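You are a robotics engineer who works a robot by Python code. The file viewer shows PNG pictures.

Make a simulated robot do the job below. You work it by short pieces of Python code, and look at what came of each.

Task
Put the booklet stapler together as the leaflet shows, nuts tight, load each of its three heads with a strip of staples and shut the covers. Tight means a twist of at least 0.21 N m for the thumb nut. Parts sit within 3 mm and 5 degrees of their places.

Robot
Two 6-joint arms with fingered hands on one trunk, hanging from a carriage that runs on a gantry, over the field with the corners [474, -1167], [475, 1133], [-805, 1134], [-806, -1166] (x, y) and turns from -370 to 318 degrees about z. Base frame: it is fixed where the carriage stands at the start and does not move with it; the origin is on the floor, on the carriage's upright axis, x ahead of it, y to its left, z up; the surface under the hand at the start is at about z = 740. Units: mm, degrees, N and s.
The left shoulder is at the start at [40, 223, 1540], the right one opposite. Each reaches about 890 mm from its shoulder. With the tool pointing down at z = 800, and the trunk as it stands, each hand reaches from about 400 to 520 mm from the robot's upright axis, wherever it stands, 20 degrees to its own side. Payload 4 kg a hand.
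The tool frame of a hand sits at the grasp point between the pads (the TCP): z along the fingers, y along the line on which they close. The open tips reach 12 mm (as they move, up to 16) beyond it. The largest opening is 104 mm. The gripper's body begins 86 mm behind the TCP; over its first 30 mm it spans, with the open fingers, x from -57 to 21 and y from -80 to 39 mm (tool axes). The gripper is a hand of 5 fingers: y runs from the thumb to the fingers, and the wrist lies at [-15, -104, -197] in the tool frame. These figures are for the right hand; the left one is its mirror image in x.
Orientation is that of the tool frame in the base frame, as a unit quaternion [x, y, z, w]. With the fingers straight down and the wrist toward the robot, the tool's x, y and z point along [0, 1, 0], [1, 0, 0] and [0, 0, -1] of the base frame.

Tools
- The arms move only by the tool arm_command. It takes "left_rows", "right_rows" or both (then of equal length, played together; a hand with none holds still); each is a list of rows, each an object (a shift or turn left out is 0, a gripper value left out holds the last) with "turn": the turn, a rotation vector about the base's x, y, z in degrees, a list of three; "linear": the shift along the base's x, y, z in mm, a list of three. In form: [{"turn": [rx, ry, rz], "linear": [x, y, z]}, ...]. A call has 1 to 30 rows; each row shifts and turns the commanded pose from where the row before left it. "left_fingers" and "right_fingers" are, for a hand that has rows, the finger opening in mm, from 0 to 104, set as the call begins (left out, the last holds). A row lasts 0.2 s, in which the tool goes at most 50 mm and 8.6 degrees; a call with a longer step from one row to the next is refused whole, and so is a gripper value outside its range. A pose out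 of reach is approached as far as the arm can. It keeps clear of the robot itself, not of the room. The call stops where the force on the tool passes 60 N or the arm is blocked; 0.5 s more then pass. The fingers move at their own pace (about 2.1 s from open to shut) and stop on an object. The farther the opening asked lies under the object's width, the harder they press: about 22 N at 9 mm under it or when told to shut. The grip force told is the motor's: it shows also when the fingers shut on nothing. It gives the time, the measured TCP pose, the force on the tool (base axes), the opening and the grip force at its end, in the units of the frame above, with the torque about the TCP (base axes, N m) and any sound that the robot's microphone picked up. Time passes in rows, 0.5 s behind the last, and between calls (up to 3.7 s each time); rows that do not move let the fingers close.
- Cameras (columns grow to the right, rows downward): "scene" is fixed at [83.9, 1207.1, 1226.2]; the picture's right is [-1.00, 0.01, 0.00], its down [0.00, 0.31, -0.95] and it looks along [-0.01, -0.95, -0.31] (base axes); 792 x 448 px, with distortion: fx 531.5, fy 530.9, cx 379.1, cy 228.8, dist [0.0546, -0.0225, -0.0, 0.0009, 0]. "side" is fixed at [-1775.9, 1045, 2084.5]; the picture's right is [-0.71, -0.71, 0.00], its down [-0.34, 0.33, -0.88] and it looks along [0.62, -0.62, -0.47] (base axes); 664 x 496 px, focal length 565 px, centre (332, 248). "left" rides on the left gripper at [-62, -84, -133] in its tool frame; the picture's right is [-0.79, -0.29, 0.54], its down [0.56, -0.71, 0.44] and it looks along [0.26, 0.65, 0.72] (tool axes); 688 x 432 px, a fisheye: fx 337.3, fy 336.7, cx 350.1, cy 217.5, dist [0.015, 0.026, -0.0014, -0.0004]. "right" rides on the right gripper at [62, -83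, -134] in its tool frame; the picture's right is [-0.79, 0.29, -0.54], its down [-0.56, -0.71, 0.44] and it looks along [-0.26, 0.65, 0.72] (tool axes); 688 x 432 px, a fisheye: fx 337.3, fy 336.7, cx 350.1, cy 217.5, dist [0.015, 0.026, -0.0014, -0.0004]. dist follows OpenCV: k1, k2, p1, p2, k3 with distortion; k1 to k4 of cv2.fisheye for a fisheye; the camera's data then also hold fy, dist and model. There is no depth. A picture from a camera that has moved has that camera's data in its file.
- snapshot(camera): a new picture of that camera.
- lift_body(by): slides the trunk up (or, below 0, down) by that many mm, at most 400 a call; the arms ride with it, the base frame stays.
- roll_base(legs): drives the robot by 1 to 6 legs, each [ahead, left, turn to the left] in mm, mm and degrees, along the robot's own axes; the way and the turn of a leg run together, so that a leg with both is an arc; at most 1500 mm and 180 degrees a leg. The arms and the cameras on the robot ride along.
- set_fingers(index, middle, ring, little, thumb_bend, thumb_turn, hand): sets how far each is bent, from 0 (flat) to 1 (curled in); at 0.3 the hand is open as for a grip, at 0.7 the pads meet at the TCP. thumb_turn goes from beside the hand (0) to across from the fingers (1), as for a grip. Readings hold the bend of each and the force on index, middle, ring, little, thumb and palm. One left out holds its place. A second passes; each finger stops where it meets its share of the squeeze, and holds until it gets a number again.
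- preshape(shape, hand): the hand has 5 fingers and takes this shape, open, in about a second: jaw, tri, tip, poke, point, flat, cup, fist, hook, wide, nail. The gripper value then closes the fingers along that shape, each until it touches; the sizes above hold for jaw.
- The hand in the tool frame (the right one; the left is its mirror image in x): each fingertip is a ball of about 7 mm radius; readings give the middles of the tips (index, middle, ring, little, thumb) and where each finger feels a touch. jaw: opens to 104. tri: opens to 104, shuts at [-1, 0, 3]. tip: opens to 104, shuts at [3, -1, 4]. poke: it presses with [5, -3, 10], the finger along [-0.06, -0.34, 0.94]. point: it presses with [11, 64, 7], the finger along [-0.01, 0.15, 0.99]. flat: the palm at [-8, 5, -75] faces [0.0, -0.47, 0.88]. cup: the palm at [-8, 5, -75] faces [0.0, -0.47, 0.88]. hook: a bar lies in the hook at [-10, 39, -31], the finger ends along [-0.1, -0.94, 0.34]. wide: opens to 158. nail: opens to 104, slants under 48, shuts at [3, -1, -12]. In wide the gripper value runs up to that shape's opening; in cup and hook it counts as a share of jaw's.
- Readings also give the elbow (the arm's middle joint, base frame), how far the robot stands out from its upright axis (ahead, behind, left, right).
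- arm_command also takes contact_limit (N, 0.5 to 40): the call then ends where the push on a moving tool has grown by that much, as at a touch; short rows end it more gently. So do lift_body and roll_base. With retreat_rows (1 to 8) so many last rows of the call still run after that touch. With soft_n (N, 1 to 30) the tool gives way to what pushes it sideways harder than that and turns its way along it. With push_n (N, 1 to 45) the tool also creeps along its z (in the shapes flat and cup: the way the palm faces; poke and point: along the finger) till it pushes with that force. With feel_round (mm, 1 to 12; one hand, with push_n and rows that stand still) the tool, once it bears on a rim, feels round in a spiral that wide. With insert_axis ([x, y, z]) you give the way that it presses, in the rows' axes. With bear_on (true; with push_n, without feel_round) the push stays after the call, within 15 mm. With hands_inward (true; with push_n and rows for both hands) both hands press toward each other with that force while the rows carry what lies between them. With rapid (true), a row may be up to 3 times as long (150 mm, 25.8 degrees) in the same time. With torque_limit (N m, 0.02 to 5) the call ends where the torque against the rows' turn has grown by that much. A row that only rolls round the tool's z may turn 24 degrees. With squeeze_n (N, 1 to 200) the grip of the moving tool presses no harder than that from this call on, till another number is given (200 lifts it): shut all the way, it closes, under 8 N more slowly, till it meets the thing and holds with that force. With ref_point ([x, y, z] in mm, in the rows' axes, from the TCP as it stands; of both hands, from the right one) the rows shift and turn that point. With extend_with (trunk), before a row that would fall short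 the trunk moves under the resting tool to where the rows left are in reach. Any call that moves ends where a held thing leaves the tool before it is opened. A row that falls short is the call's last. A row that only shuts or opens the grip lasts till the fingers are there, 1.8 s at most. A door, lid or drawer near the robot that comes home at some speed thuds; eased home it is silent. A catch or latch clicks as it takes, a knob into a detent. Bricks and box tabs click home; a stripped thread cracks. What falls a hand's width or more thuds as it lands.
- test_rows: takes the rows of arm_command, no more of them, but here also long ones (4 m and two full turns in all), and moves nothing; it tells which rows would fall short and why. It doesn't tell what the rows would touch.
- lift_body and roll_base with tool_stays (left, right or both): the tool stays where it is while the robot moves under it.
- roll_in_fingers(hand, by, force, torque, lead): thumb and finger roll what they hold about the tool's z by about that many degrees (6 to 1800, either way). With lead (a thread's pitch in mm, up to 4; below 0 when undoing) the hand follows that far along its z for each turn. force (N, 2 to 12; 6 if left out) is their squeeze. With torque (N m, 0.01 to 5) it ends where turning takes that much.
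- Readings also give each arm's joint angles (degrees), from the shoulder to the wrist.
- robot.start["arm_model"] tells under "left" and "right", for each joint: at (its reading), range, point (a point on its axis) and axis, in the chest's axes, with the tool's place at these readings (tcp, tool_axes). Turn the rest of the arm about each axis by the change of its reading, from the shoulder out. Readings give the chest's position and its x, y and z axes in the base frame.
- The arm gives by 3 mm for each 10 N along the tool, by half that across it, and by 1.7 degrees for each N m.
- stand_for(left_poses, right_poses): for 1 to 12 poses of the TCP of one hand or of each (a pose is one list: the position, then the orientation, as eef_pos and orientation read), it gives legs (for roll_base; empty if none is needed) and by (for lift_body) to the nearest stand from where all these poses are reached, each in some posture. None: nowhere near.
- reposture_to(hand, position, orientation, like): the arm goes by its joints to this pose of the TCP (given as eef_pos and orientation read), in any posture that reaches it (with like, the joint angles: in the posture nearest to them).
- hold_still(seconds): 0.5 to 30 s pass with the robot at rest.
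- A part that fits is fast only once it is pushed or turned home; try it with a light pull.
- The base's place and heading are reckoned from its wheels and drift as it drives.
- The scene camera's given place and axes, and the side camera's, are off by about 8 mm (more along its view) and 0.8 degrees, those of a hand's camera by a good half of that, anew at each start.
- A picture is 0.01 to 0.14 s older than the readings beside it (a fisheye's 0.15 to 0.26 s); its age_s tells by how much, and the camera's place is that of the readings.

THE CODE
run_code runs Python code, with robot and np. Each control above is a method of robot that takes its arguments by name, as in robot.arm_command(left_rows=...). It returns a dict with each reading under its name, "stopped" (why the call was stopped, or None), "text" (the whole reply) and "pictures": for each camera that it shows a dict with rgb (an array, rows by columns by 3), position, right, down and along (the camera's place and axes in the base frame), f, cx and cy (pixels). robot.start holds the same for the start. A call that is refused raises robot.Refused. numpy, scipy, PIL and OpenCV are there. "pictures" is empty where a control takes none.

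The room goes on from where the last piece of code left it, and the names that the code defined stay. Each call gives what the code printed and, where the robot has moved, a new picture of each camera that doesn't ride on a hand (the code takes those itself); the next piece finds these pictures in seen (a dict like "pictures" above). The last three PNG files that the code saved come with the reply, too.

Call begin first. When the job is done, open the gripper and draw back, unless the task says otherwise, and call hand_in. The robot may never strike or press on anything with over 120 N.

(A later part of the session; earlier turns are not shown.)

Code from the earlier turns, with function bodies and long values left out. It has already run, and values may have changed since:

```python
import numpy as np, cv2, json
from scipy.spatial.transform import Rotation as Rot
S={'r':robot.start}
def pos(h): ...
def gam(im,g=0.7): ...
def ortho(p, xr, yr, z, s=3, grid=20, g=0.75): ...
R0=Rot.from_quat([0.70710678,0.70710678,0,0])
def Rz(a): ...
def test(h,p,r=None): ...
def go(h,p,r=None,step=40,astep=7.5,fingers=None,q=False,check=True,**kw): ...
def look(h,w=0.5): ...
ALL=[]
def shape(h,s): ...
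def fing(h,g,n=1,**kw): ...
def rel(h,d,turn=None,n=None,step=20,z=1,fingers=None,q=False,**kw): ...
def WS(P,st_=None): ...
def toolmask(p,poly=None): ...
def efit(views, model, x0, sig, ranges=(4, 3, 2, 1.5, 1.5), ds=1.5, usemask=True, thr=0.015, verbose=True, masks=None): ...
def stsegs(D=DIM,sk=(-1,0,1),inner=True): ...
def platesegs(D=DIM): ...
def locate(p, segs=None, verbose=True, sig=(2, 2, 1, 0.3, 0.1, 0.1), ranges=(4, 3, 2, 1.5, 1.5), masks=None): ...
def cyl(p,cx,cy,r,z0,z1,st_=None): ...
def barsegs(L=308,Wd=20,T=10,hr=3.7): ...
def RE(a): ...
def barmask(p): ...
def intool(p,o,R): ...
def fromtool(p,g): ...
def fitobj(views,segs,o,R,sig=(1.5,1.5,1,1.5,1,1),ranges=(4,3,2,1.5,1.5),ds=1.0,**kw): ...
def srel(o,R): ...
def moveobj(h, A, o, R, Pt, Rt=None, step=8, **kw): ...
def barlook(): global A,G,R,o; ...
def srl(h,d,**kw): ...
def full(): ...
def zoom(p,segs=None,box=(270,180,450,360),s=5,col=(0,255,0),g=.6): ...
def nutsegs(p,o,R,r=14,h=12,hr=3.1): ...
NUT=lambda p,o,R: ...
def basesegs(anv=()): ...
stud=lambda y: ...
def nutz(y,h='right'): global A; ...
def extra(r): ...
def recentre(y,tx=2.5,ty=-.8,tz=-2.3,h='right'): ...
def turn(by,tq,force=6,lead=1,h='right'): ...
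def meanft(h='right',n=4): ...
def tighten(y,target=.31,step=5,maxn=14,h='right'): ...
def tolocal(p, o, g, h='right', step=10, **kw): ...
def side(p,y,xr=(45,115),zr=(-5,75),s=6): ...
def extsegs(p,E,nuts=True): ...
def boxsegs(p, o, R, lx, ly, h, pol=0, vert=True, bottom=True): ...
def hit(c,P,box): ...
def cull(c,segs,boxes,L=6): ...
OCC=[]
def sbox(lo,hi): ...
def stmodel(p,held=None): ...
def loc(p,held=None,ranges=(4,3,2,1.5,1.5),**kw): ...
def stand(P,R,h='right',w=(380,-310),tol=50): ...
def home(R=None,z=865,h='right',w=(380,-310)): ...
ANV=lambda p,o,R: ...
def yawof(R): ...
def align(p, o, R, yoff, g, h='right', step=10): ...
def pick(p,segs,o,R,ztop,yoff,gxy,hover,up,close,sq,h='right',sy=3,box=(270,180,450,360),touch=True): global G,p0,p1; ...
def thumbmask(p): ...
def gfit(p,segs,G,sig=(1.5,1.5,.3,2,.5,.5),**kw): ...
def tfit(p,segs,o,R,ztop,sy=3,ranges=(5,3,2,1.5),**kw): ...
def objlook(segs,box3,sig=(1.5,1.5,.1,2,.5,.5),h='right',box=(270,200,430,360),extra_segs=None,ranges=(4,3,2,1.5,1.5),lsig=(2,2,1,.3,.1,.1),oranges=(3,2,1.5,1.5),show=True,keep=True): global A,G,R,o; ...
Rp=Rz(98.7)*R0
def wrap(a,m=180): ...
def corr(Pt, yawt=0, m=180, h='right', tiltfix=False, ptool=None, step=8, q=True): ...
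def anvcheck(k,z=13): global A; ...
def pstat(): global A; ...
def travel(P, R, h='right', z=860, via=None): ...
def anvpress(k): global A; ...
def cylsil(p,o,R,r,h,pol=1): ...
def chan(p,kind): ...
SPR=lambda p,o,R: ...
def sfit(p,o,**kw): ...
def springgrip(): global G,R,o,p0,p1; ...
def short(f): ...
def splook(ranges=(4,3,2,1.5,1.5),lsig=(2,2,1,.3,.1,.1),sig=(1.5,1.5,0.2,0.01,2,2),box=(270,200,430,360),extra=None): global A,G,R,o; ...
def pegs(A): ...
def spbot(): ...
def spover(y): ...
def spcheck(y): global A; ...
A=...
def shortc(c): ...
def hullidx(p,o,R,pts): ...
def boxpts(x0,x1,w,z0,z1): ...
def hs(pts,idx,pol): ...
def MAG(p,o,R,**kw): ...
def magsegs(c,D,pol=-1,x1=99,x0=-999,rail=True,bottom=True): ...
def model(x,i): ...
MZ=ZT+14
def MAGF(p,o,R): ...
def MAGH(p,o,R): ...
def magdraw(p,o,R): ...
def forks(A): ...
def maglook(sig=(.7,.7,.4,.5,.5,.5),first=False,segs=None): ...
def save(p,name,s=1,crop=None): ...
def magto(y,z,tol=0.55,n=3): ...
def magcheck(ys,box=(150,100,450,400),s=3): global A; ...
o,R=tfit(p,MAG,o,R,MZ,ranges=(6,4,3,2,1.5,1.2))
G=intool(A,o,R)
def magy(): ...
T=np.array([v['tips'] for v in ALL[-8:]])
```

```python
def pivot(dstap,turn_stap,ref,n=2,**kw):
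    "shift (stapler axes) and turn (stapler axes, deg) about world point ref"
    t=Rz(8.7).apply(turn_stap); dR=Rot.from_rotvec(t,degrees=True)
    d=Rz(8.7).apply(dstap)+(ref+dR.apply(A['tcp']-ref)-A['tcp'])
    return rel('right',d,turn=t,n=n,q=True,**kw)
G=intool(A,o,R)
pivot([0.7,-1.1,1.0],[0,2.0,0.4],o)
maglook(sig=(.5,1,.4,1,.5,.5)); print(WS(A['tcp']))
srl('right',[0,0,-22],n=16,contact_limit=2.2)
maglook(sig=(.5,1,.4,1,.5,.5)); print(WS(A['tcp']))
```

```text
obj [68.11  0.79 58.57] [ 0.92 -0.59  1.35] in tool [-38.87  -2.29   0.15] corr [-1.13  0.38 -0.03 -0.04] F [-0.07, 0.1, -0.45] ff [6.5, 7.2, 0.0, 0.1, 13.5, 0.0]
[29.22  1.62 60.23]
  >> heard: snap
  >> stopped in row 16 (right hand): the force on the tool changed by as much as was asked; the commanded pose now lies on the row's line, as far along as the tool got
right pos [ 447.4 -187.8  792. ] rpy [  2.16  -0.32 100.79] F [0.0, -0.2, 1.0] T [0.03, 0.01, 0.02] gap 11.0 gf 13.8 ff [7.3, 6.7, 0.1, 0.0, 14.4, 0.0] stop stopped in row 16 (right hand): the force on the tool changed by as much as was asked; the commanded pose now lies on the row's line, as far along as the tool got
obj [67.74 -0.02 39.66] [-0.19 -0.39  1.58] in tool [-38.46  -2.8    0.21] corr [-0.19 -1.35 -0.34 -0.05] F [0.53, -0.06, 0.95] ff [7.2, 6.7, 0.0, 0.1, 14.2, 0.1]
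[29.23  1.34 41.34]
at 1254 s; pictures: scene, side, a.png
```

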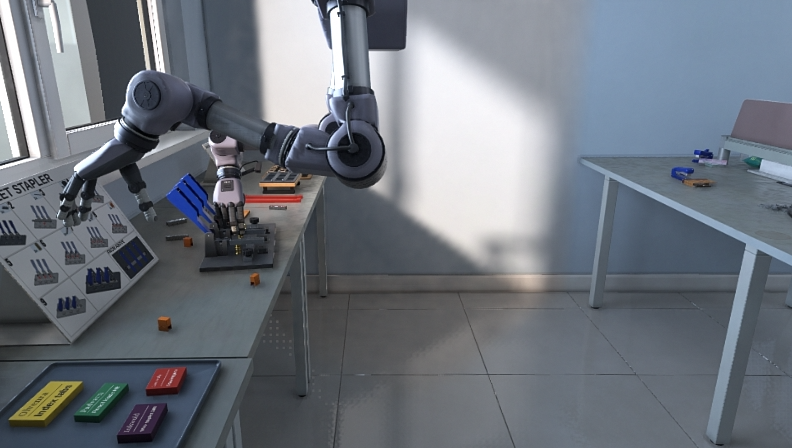

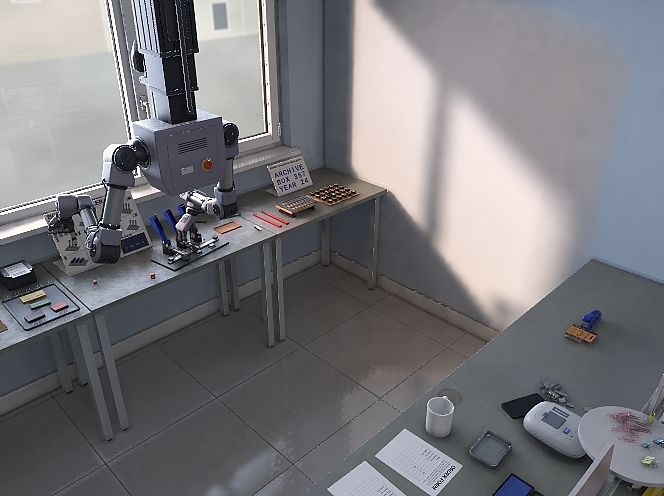

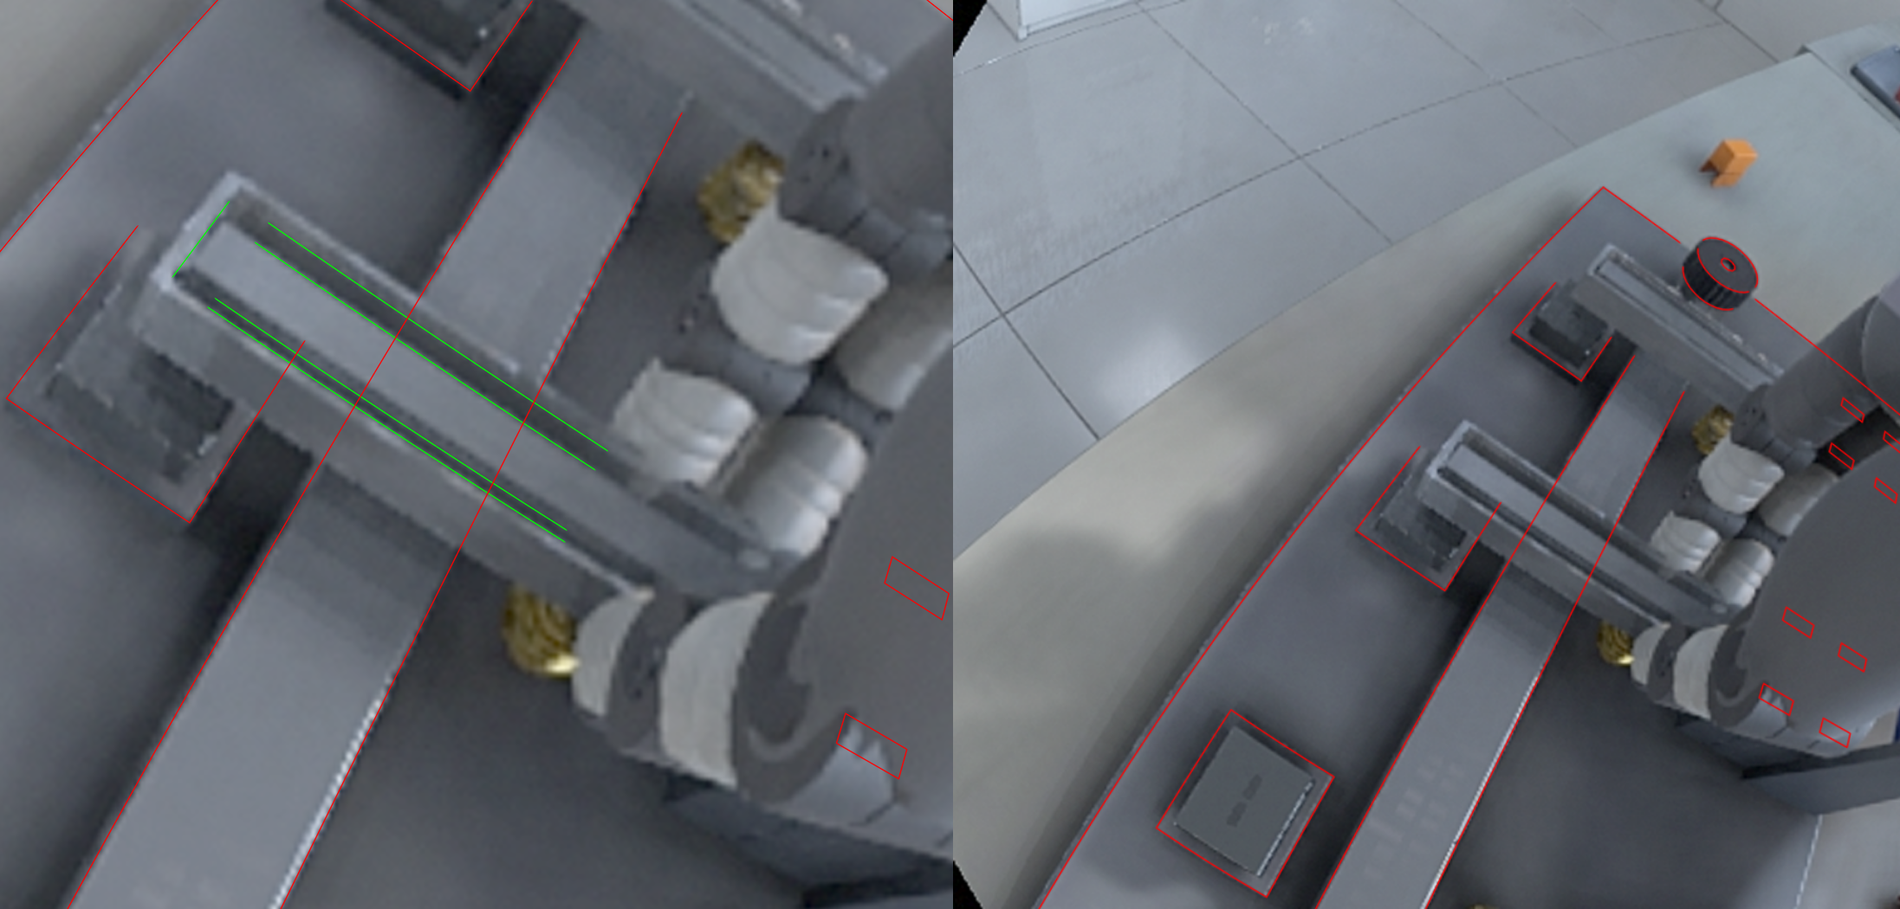

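```python
fing('right',32,n=4)
rel('right',[0,0,60],n=6,q=True)
go('right',pos('right'),Rp,q=True)
OCC.append(sbox((-39,-9,26),(81,9,41)))
magcheck([0,85])
b=np.array(S['r']['robot x, y, heading']); print(b,pos('left'),S['r']['left_elbow'],S['r']['right_elbow'])
for d,yw in [((300,380,1020),0),((260,400,1020),20),((220,420,1020),30),((280,340,1040),0)]:
    print(d,yw,test('left',[b[0]+d[0],b[1]+d[1],d[2]],Rz(yw)*R0))
```

```text
mag 0 [68.26 -0.87 40.59] [0.19 0.16 0.04]
mag 85 [67.87 84.05 40.37] [ 0.18 -0.09 -0.03]
[100.  -12.4   0.1] [514.8 331.5 978.7] [105.4, 345.6, 1087.0] [159.6, -237.7, 1054.9]
left hand would fall short: row 3, 4 (row 3: the arm can't take that pose from this posture; short by 10.0 mm and 0.0 degrees; the last pose is in reach with the trunk moved by 100.0 mm; with extend_with the robot looks for a place from which the rows are in reach)
left fingertips at the last pose, as now bent (base frame): [[458.0, 357.0, 1018.0], [459.0, 378.0, 1017.0], [459.0, 399.0, 1021.0], [455.0, 423.0, 1039.0], [341.0, 368.0, 1019.0]]
(300, 380, 1020) 0 None
left hand would fall short: row 4, 5 (row 4: the arm can't take that pose from this posture; short by 29.0 mm and 3.0 degrees; the last pose is in reach with the trunk moved by 100.0 mm; with extend_with the robot looks for a place from which the rows are in reach)
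left fingertips at the last pose, as now bent (base frame): [[418.0, 398.0, 1019.0], [412.0, 418.0, 1018.0], [404.0, 437.0, 1022.0], [392.0, 459.0, 1040.0], [304.0, 368.0, 1019.0]]
(260, 400, 1020) 20 None
left hand would fall short: row 4, 5, 6 (row 4: the arm can't take that pose from this posture; short by 28.0 mm and 4.0 degrees; the last pose is in reach with the trunk moved by 100.0 mm; with extend_with the robot looks for a place from which the rows are in reach)
left fingertips at the last pose, as now bent (base frame): [[375.0, 428.0, 1019.0], [366.0, 446.0, 1018.0], [355.0, 465.0, 1021.0], [340.0, 483.0, 1039.0], [268.0, 379.0, 1019.0]]
(220, 420, 1020) 30 None
left hand would fall short: row 3, 4 (row 3: joint 3 at its end (1 is at the shoulder); short by 3.0 mm and 0.0 degrees; the last pose is in reach with the trunk moved by 50.0 mm; with extend_with the robot looks for a place from which the rows are in reach)
left fingertips at the last pose, as now bent (base frame): [[438.0, 317.0, 1038.0], [439.0, 338.0, 1037.0], [439.0, 359.0, 1041.0], [435.0, 383.0, 1059.0], [321.0, 328.0, 1039.0]]
(280, 340, 1040) 0 None
at 1259 s; pictures: scene, side, a.png
```

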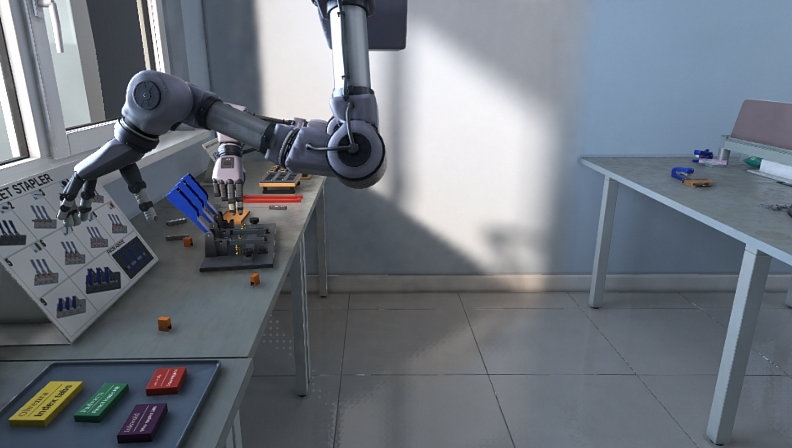

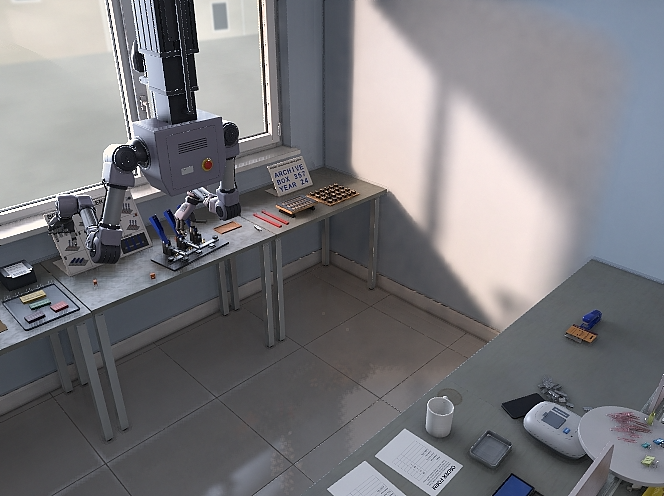

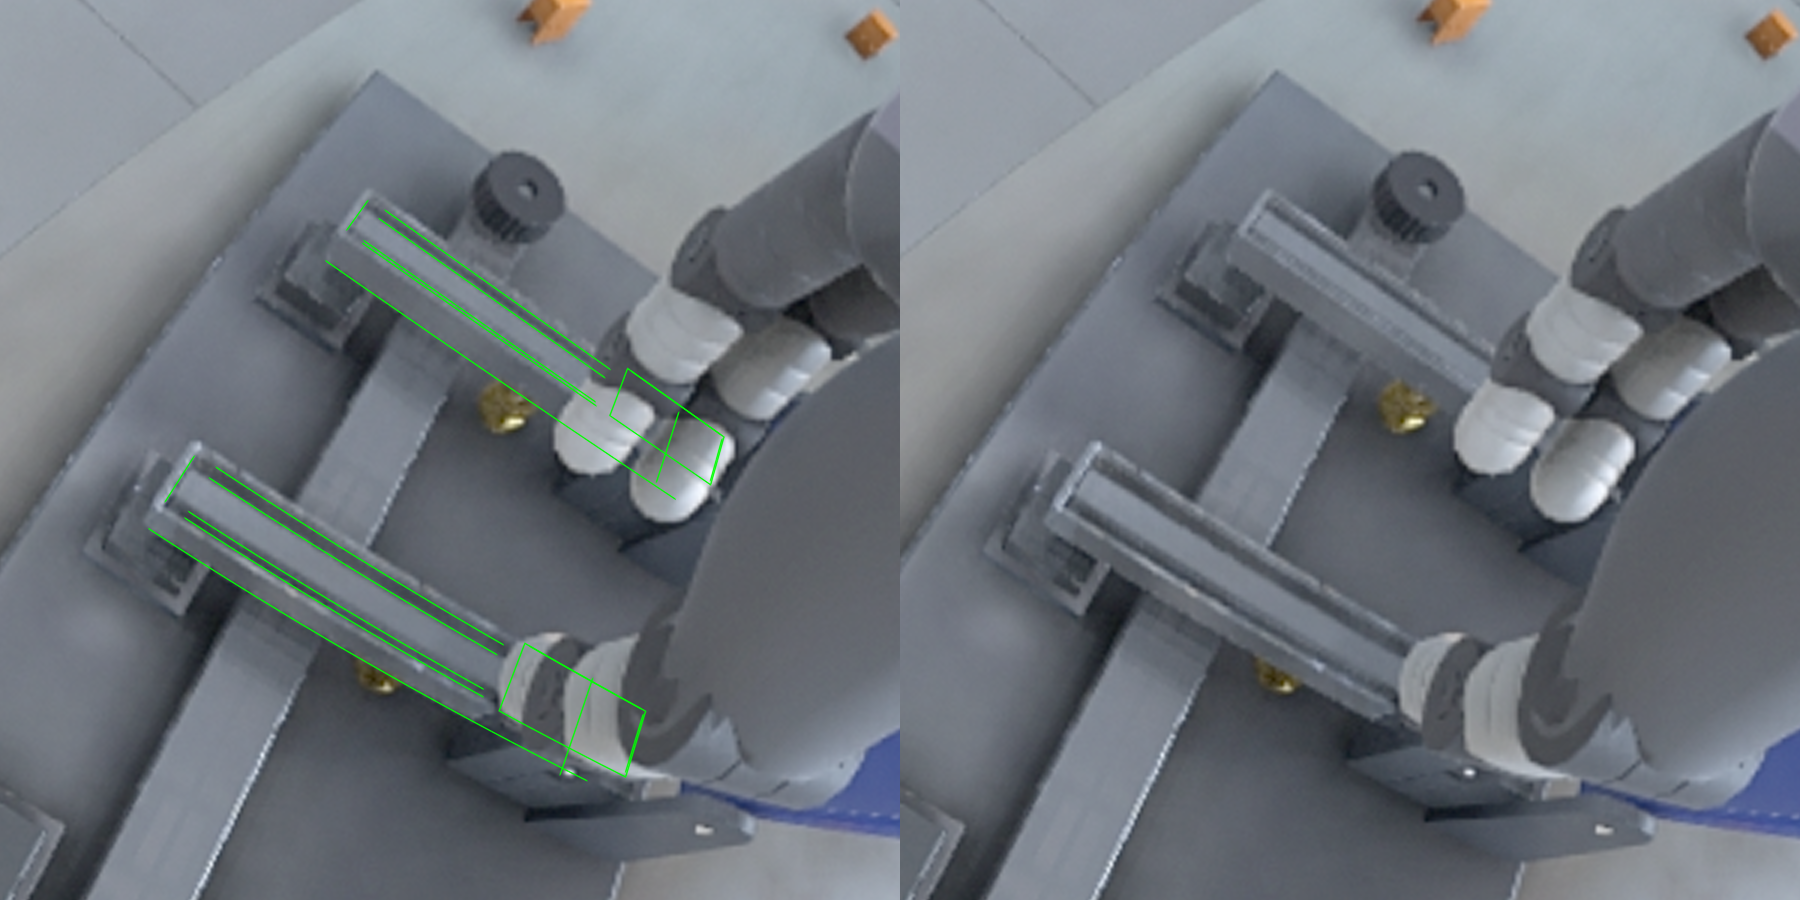

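```python
import io,contextlib
def tq(h,P,R):
    f=io.StringIO()
    with contextlib.redirect_stdout(f): test(h,P,R)
    return f.getvalue().split('\n')[0][:170]
for d,yw in [((260,470,970),30),((230,480,960),35),((280,430,970),20)]:
    print(d,yw,tq('left',[b[0]+d[0],b[1]+d[1],d[2]],Rz(yw)*R0))
```

```text
(260, 470, 970) 30 left hand would fall short: row 4, 5 (row 4: the arm can't take that pose from this posture; short by 36.0 mm and 5.0 degrees; the last pose is in reach with the trunk mo
(230, 480, 960) 35 left hand would fall short: row 4, 5, 6 (row 4: the arm can't take that pose from this posture; short by 19.0 mm and 3.0 degrees; the last pose is in reach with the trunk
(280, 430, 970) 20 left hand would fall short: row 4, 5 (row 4: the arm can't take that pose from this posture; short by 4.0 mm and 0.0 degrees; the last pose is in reach with the trunk mov
at 1259 s; pictures: scene, side
```

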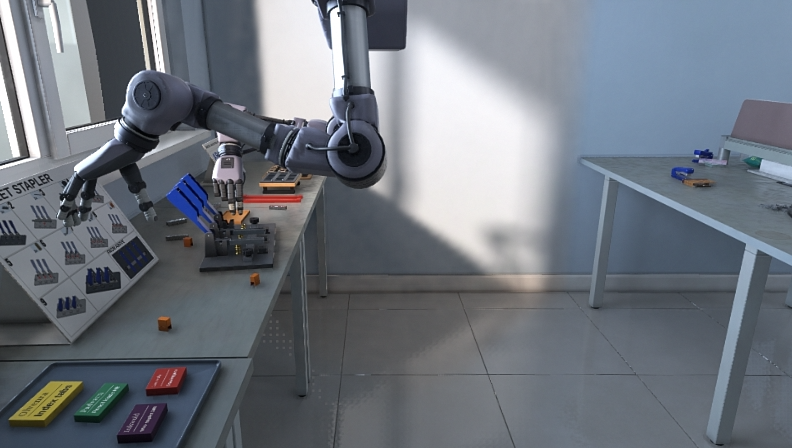

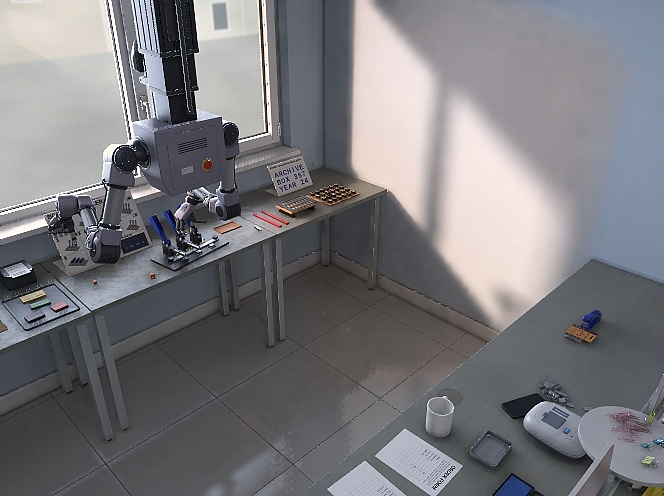

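```python
ok=None
for d,yw in [((270,330,1030),-15),((280,330,1020),0),((290,300,1030),0),((300,330,1020),0),((320,330,1030),0),((340,330,1030),0)]:
    t=tq('left',[b[0]+d[0],b[1]+d[1],d[2]],Rz(yw)*R0); print(d,yw,t)
    if 'short' not in t and ok is None: ok=(d,yw)
if ok:
    d,yw=ok; go('left',[b[0]+d[0],b[1]+d[1],d[2]],Rz(yw)*R0); print(S['r']['left_elbow'],[ (k,v) for k,v in S['r'].items() if 'stands' in k or 'out' in k])
```

```text
(270, 330, 1030) -15 left hand would fall short: row 3, 4 (row 3: the arm can't take that pose from this posture; short by 15.0 mm and 1.0 degrees; the last pose is in reach with the trunk mo
(280, 330, 1020) 0 left hand would fall short: row 4 (row 4: joint 3 at its end (1 is at the shoulder); short by 8.0 mm and 0.0 degrees; the last pose is in reach with the trunk moved by 50
(290, 300, 1030) 0 left hand would fall short: row 3, 4 (row 3: joint 3 at its end (1 is at the shoulder); short by 5.0 mm and 0.0 degrees; another posture of the arm reaches the last pose;
(300, 330, 1020) 0 left hand would fall short: row 4 (row 4: joint 3 at its end (1 is at the shoulder); short by 14.0 mm and 0.0 degrees; another posture of the arm reaches the last pose; w
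(320, 330, 1030) 0 left hand would fall short: row 3 (row 3: joint 3 at its end (1 is at the shoulder); short by 10.0 mm and 0.0 degrees; another posture of the arm reaches the last pose; w
(340, 330, 1030) 0 every row is in reach
left pos [ 437.4  318.7 1031.8] rpy [ 0.32 -0.16 -0.16] F [0.1, -0.1, 0.1] T [0.0, -0.02, 0.02] gap 104.1 gf 0.1 ff [0.0, 0.0, 0.1, 0.0, 0.0, 0.1] stop None
[39.1, 424.2, 1149.7] [("left joints allow a turn about the tool's z of", [10.0, -100.0]), ('stands out', [417.0, 138.0, 516.0, 327.0])]
at 1260 s; pictures: scene, side
```

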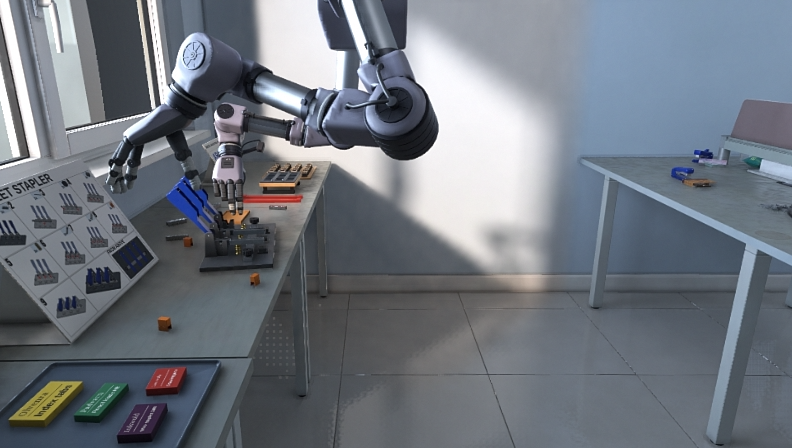

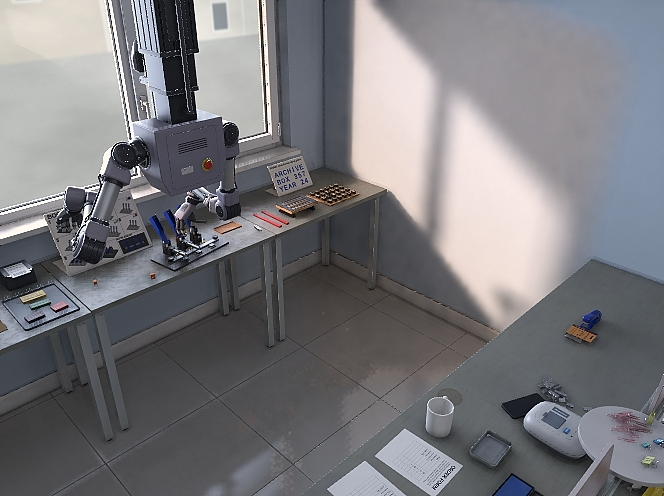

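```python
shape('left','fist')
fing('right',36,squeeze_n=14)
travel([640,-545,850],Rz(-22)*R0)
p=look('right'); BV=[p]
save(np.hstack([gam(p['rgb'])]),'a.png',s=1.5)
save(ortho(p,(560,780),(-680,-380),750,s=3.5,grid=20),'b.png')
```

```text
base [101.6, -213.4, 0.0] None
base [156.3, -210.0, 0.3] None
right pos [ 639.5 -545.2  850.2] rpy [ -0.1    0.06 -22.02] F [-0.5, -0.3, 0.5] T [0.01, -0.01, 0.04] gap 34.1 gf 0.2 ff [0.0, 0.0, 0.0, 0.0, 0.0, 0.0] stop None
at 1274 s; pictures: scene, side, a.png, b.png
```

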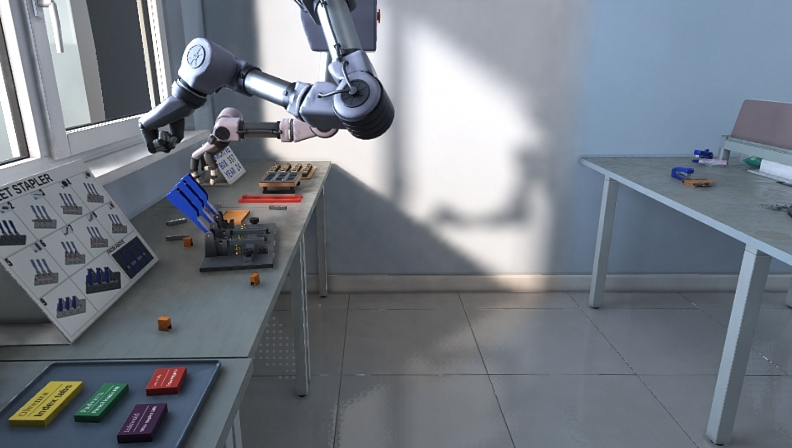

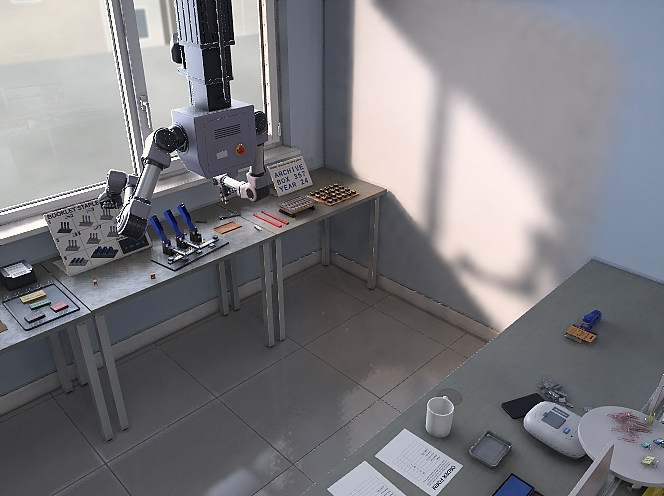

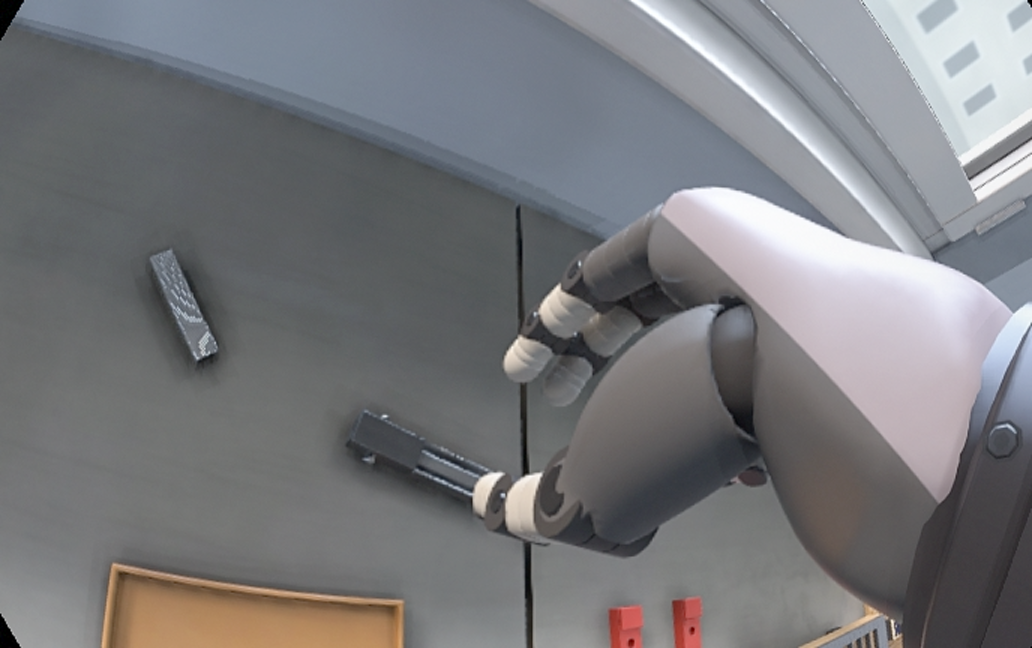

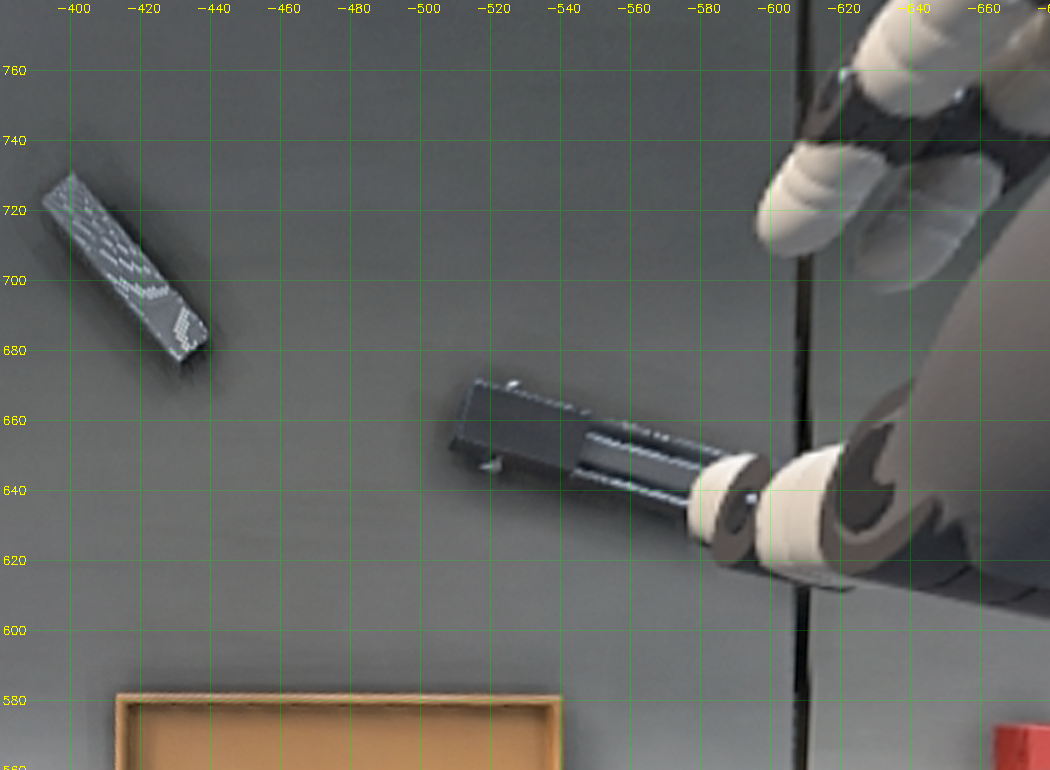

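```python
def MAGR(p,o,R): return MAG(p,o,R,x0=-60)
o=np.array([658,-524.5,MZ]); R=Rz(74.5)
o,R=tfit(p,MAGR,o,R,MZ); print(o,yawof(R))
align(p,o,R,-90,[15,-1,50])
p=look('right'); o,R=tfit(p,MAGR,o,R,MZ); print(o,yawof(R),intool(p,o,R)[0])
save(zoom(p,magdraw(p,o,R),box=(200,200,440,380),s=4),'a.png')
```

```text
[ 657.48 -526.74  752.68] 75.55725748729112
[ 657.34 -525.88  752.54] 75.53616339800827 [16.8  -1.26 49.71]
at 1276 s; pictures: scene, side, a.png
```

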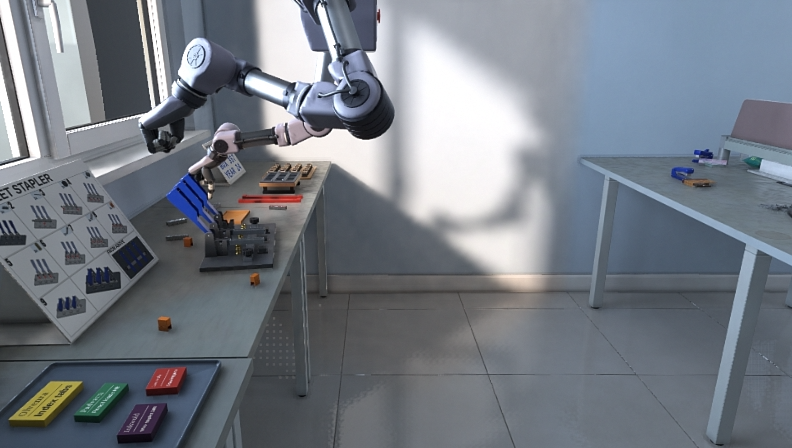

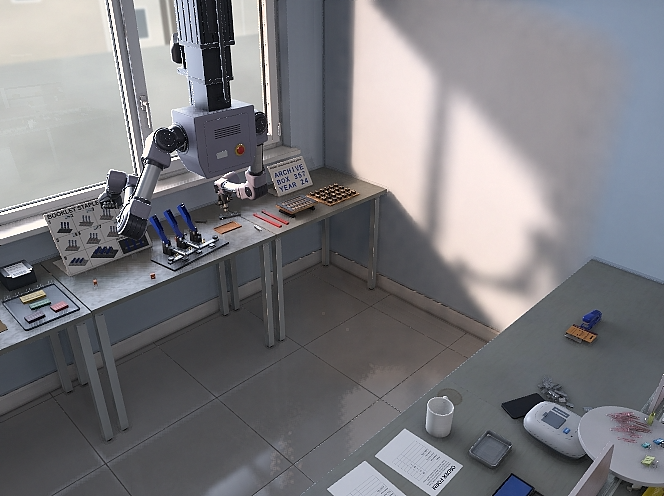

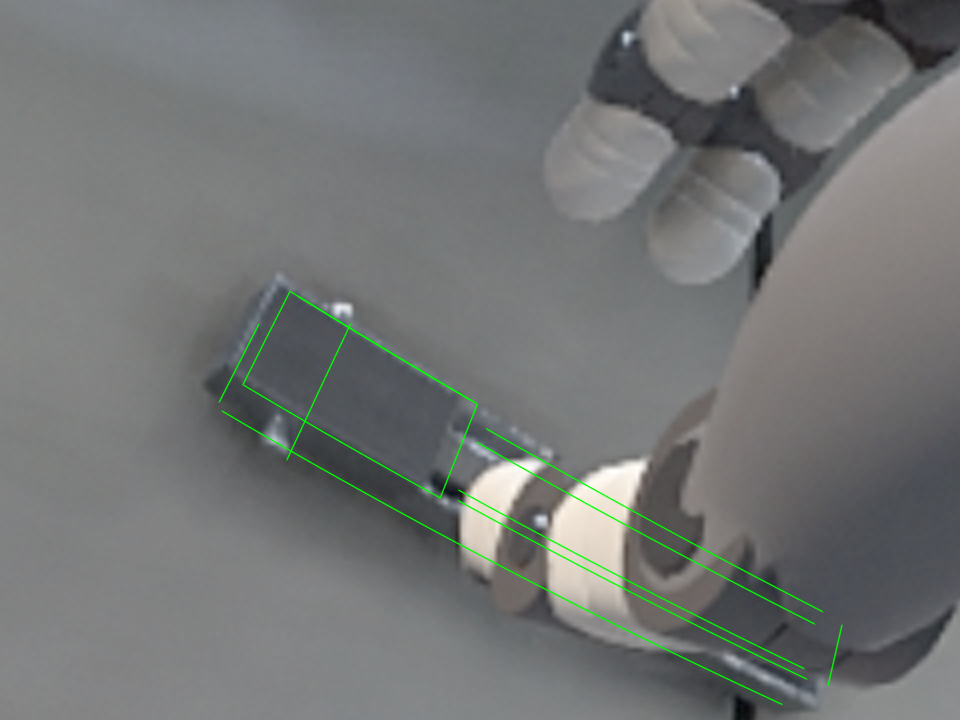

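```python
pick(p,MAGR,o,R,MZ,-90,(36,-1.2),20,1.0,0,14,sy=.7,box=(200,190,400,370))
```

```text
hover [ 658.26 -523.63  752.28] 74.68650378598132 [38.33 -1.68 19.93]
  >> stopped in row 11 (right hand): the force on the tool changed by as much as was asked; the commanded pose now lies on the row's line, as far along as the tool got
right pos [ 651.2 -558.6  751.4] rpy [  0.     0.   -15.27] F [0.2, 0.0, 1.3] T [-0.01, -0.01, 0.0] gap 34.5 gf 0.0 ff [0.7, 0.0, 0.0, 0.0, 0.0, 0.0] stop stopped in row 11 (right hand): the force on the tool changed by as much as was asked; the commanded pose now lies on the row's line, as far along as the tool got
right pos [ 650.7 -559.8  753.5] rpy [  0.07   0.09 -15.27] F [0.3, 0.2, 0.1] T [0.05, -0.02, -0.02] gap 11.5 gf 14.1 ff [8.0, 5.5, 0.0, 0.1, 12.7, 0.0] stop None
gripped [33.34 -2.92  1.12] 1.7902481790256637 [[6.0, 10.3, 5.7], [-9.2, 11.2, 3.9], [-26.2, -6.8, -61.4], [-42.0, -10.1, -66.9], [-1.0, -15.5, 2.8]]
right pos [ 648.8 -558.7  783.6] rpy [  0.07   0.09 -15.27] F [-0.5, -0.4, -0.6] T [-0.01, 0.0, 0.02] gap 9.9 gf 14.7 ff [7.6, 5.9, 0.0, 0.0, 13.6, 0.0] stop None
lifted [33.73 -3.65  1.44] [ 75.71   0.65 -11.45] [7.7, 5.9, 0.1, 0.0, 13.5, 0.0]
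at 1286 s; pictures: scene, side, a.png
```

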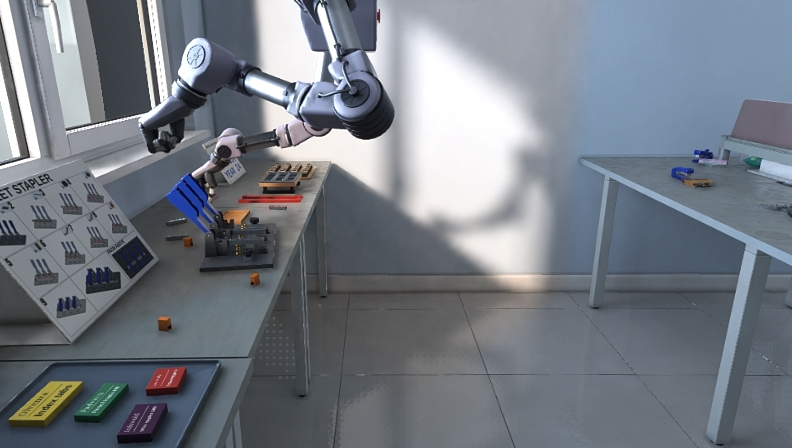

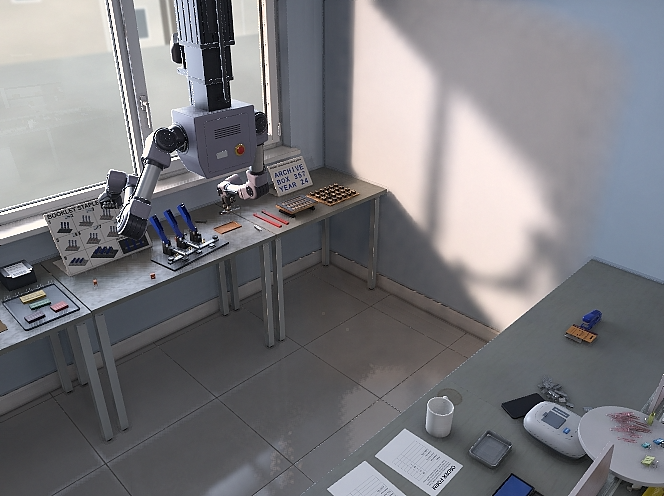

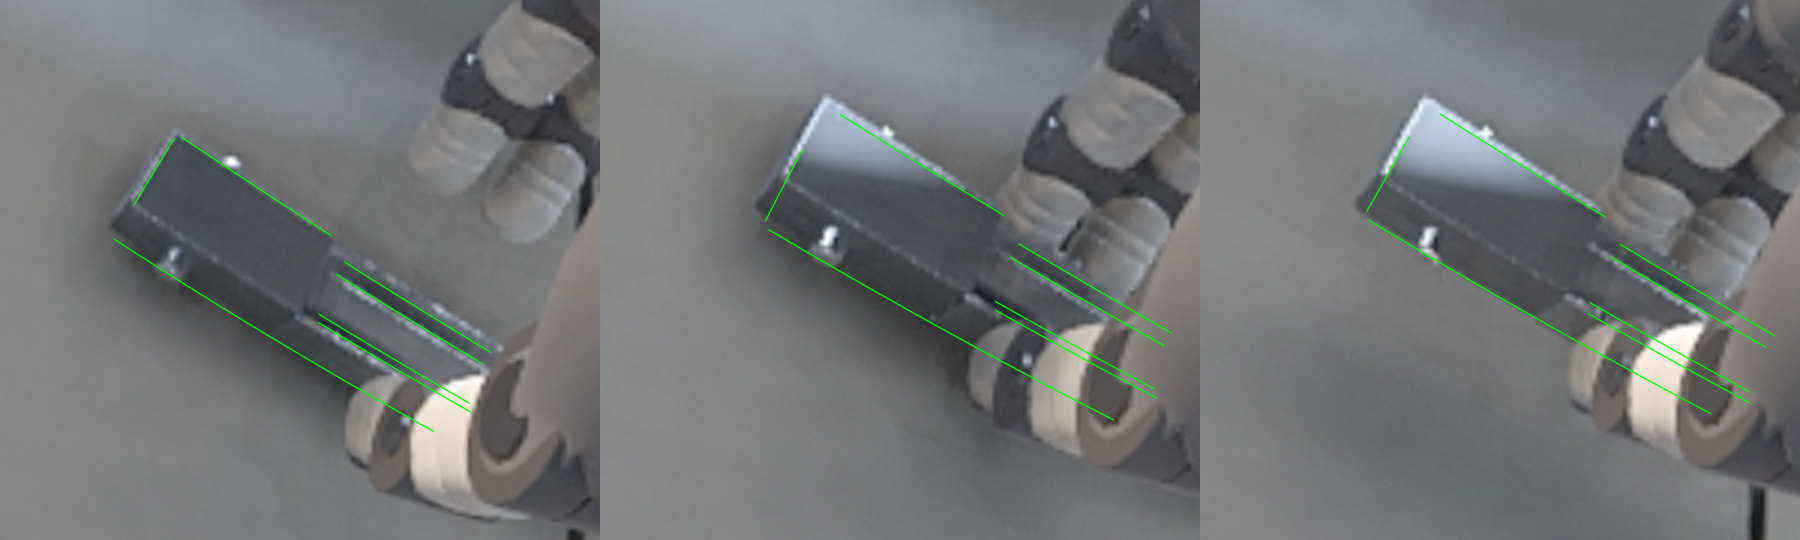

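```python
travel([400,-470,785],Rz(-70)*R0)
rel('right',[0,0,-22],n=4,q=True)
rel('right',[0,0,-14],n=10,contact_limit=2)
print(pos('right'))
if S['r']['stopped'] and pos('right')[2]<756.5:
    fing('right',34,n=4)
    rel('right',[0,0,60],n=6,q=True)
    p=look('right'); save(gam(p['rgb']),'a.png')
```

```text
base [-27.0, -67.4, -0.2] None
right pos [ 400.  -469.3  785.2] rpy [  0.04   0.23 -69.72] F [0.8, 0.3, -0.4] T [0.0, 0.02, -0.03] gap 9.8 gf 13.5 ff [8.5, 5.6, 0.0, 0.1, 13.9, 0.0] stop None
  >> stopped in row 10 (right hand): the force on the tool changed by as much as was asked; the commanded pose now lies on the row's line, as far along as the tool got
right pos [ 400.3 -470.5  753.6] rpy [  0.04   0.23 -69.72] F [-0.2, -0.9, -0.5] T [-0.01, -0.01, 0.0] gap 10.0 gf 13.9 ff [8.8, 5.1, 0.1, 0.1, 14.2, 0.0] stop stopped in row 10 (right hand): the force on the tool changed by as much as was asked; the commanded pose now lies on the row's line, as far along as the tool got
[ 400.3 -470.5  753.6]
at 1302 s; pictures: scene, side, a.png
```

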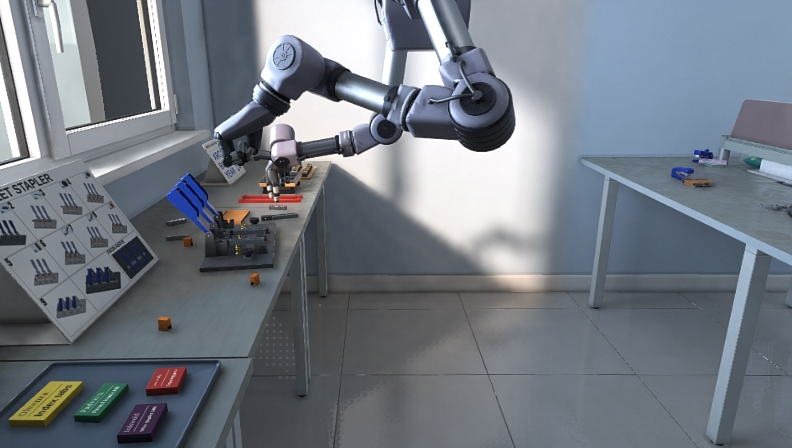

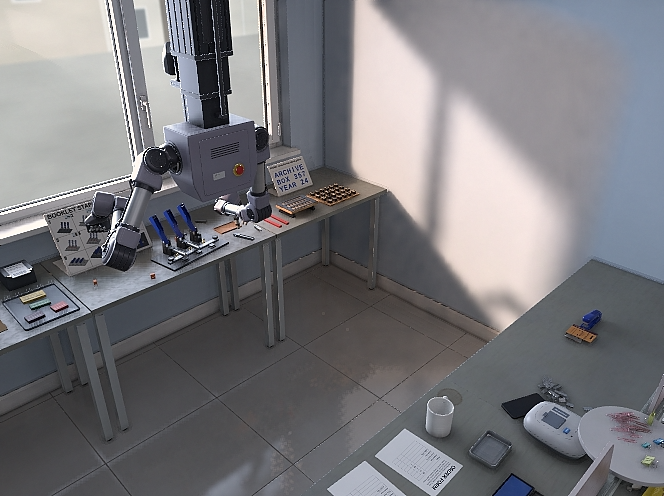

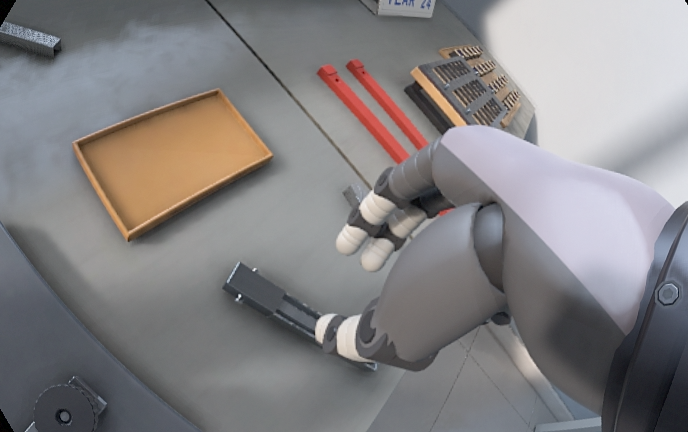

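```python
fing('right',36,squeeze_n=14)
R=Rz(20.3); o=np.array([400.3,-470.5,MZ])+R.apply([36.5,-2.5,0])
P=o+R.apply([-20,0,0])
travel([P[0],P[1],812],Rz(110)*R0)
p=look('right'); o,R=tfit(p,MAG,o,R,MZ,ranges=(8,6,4,3,2,1.5,1.2)); print(o,yawof(R),intool(p,o,R)[0])
save(zoom(p,magdraw(p,o,R),box=(140,140,440,380),s=4),'a.png')
```

```text
base [-29.8, -249.9, -0.5] None
base [90.0, -249.9, -0.3] None
right pos [ 415.8 -468.7  809.9] rpy [  0.02   0.11 110.04] F [0.0, 0.2, -0.3] T [-0.03, 0.02, 0.01] gap 35.8 gf 0.0 ff [0.1, 0.0, 0.0, 0.0, 0.1, 0.0] stop None
[ 432.74 -457.48  752.43] 19.09172289314786 [-19.59   4.91  57.65]
at 1315 s; pictures: scene, side, a.png
```

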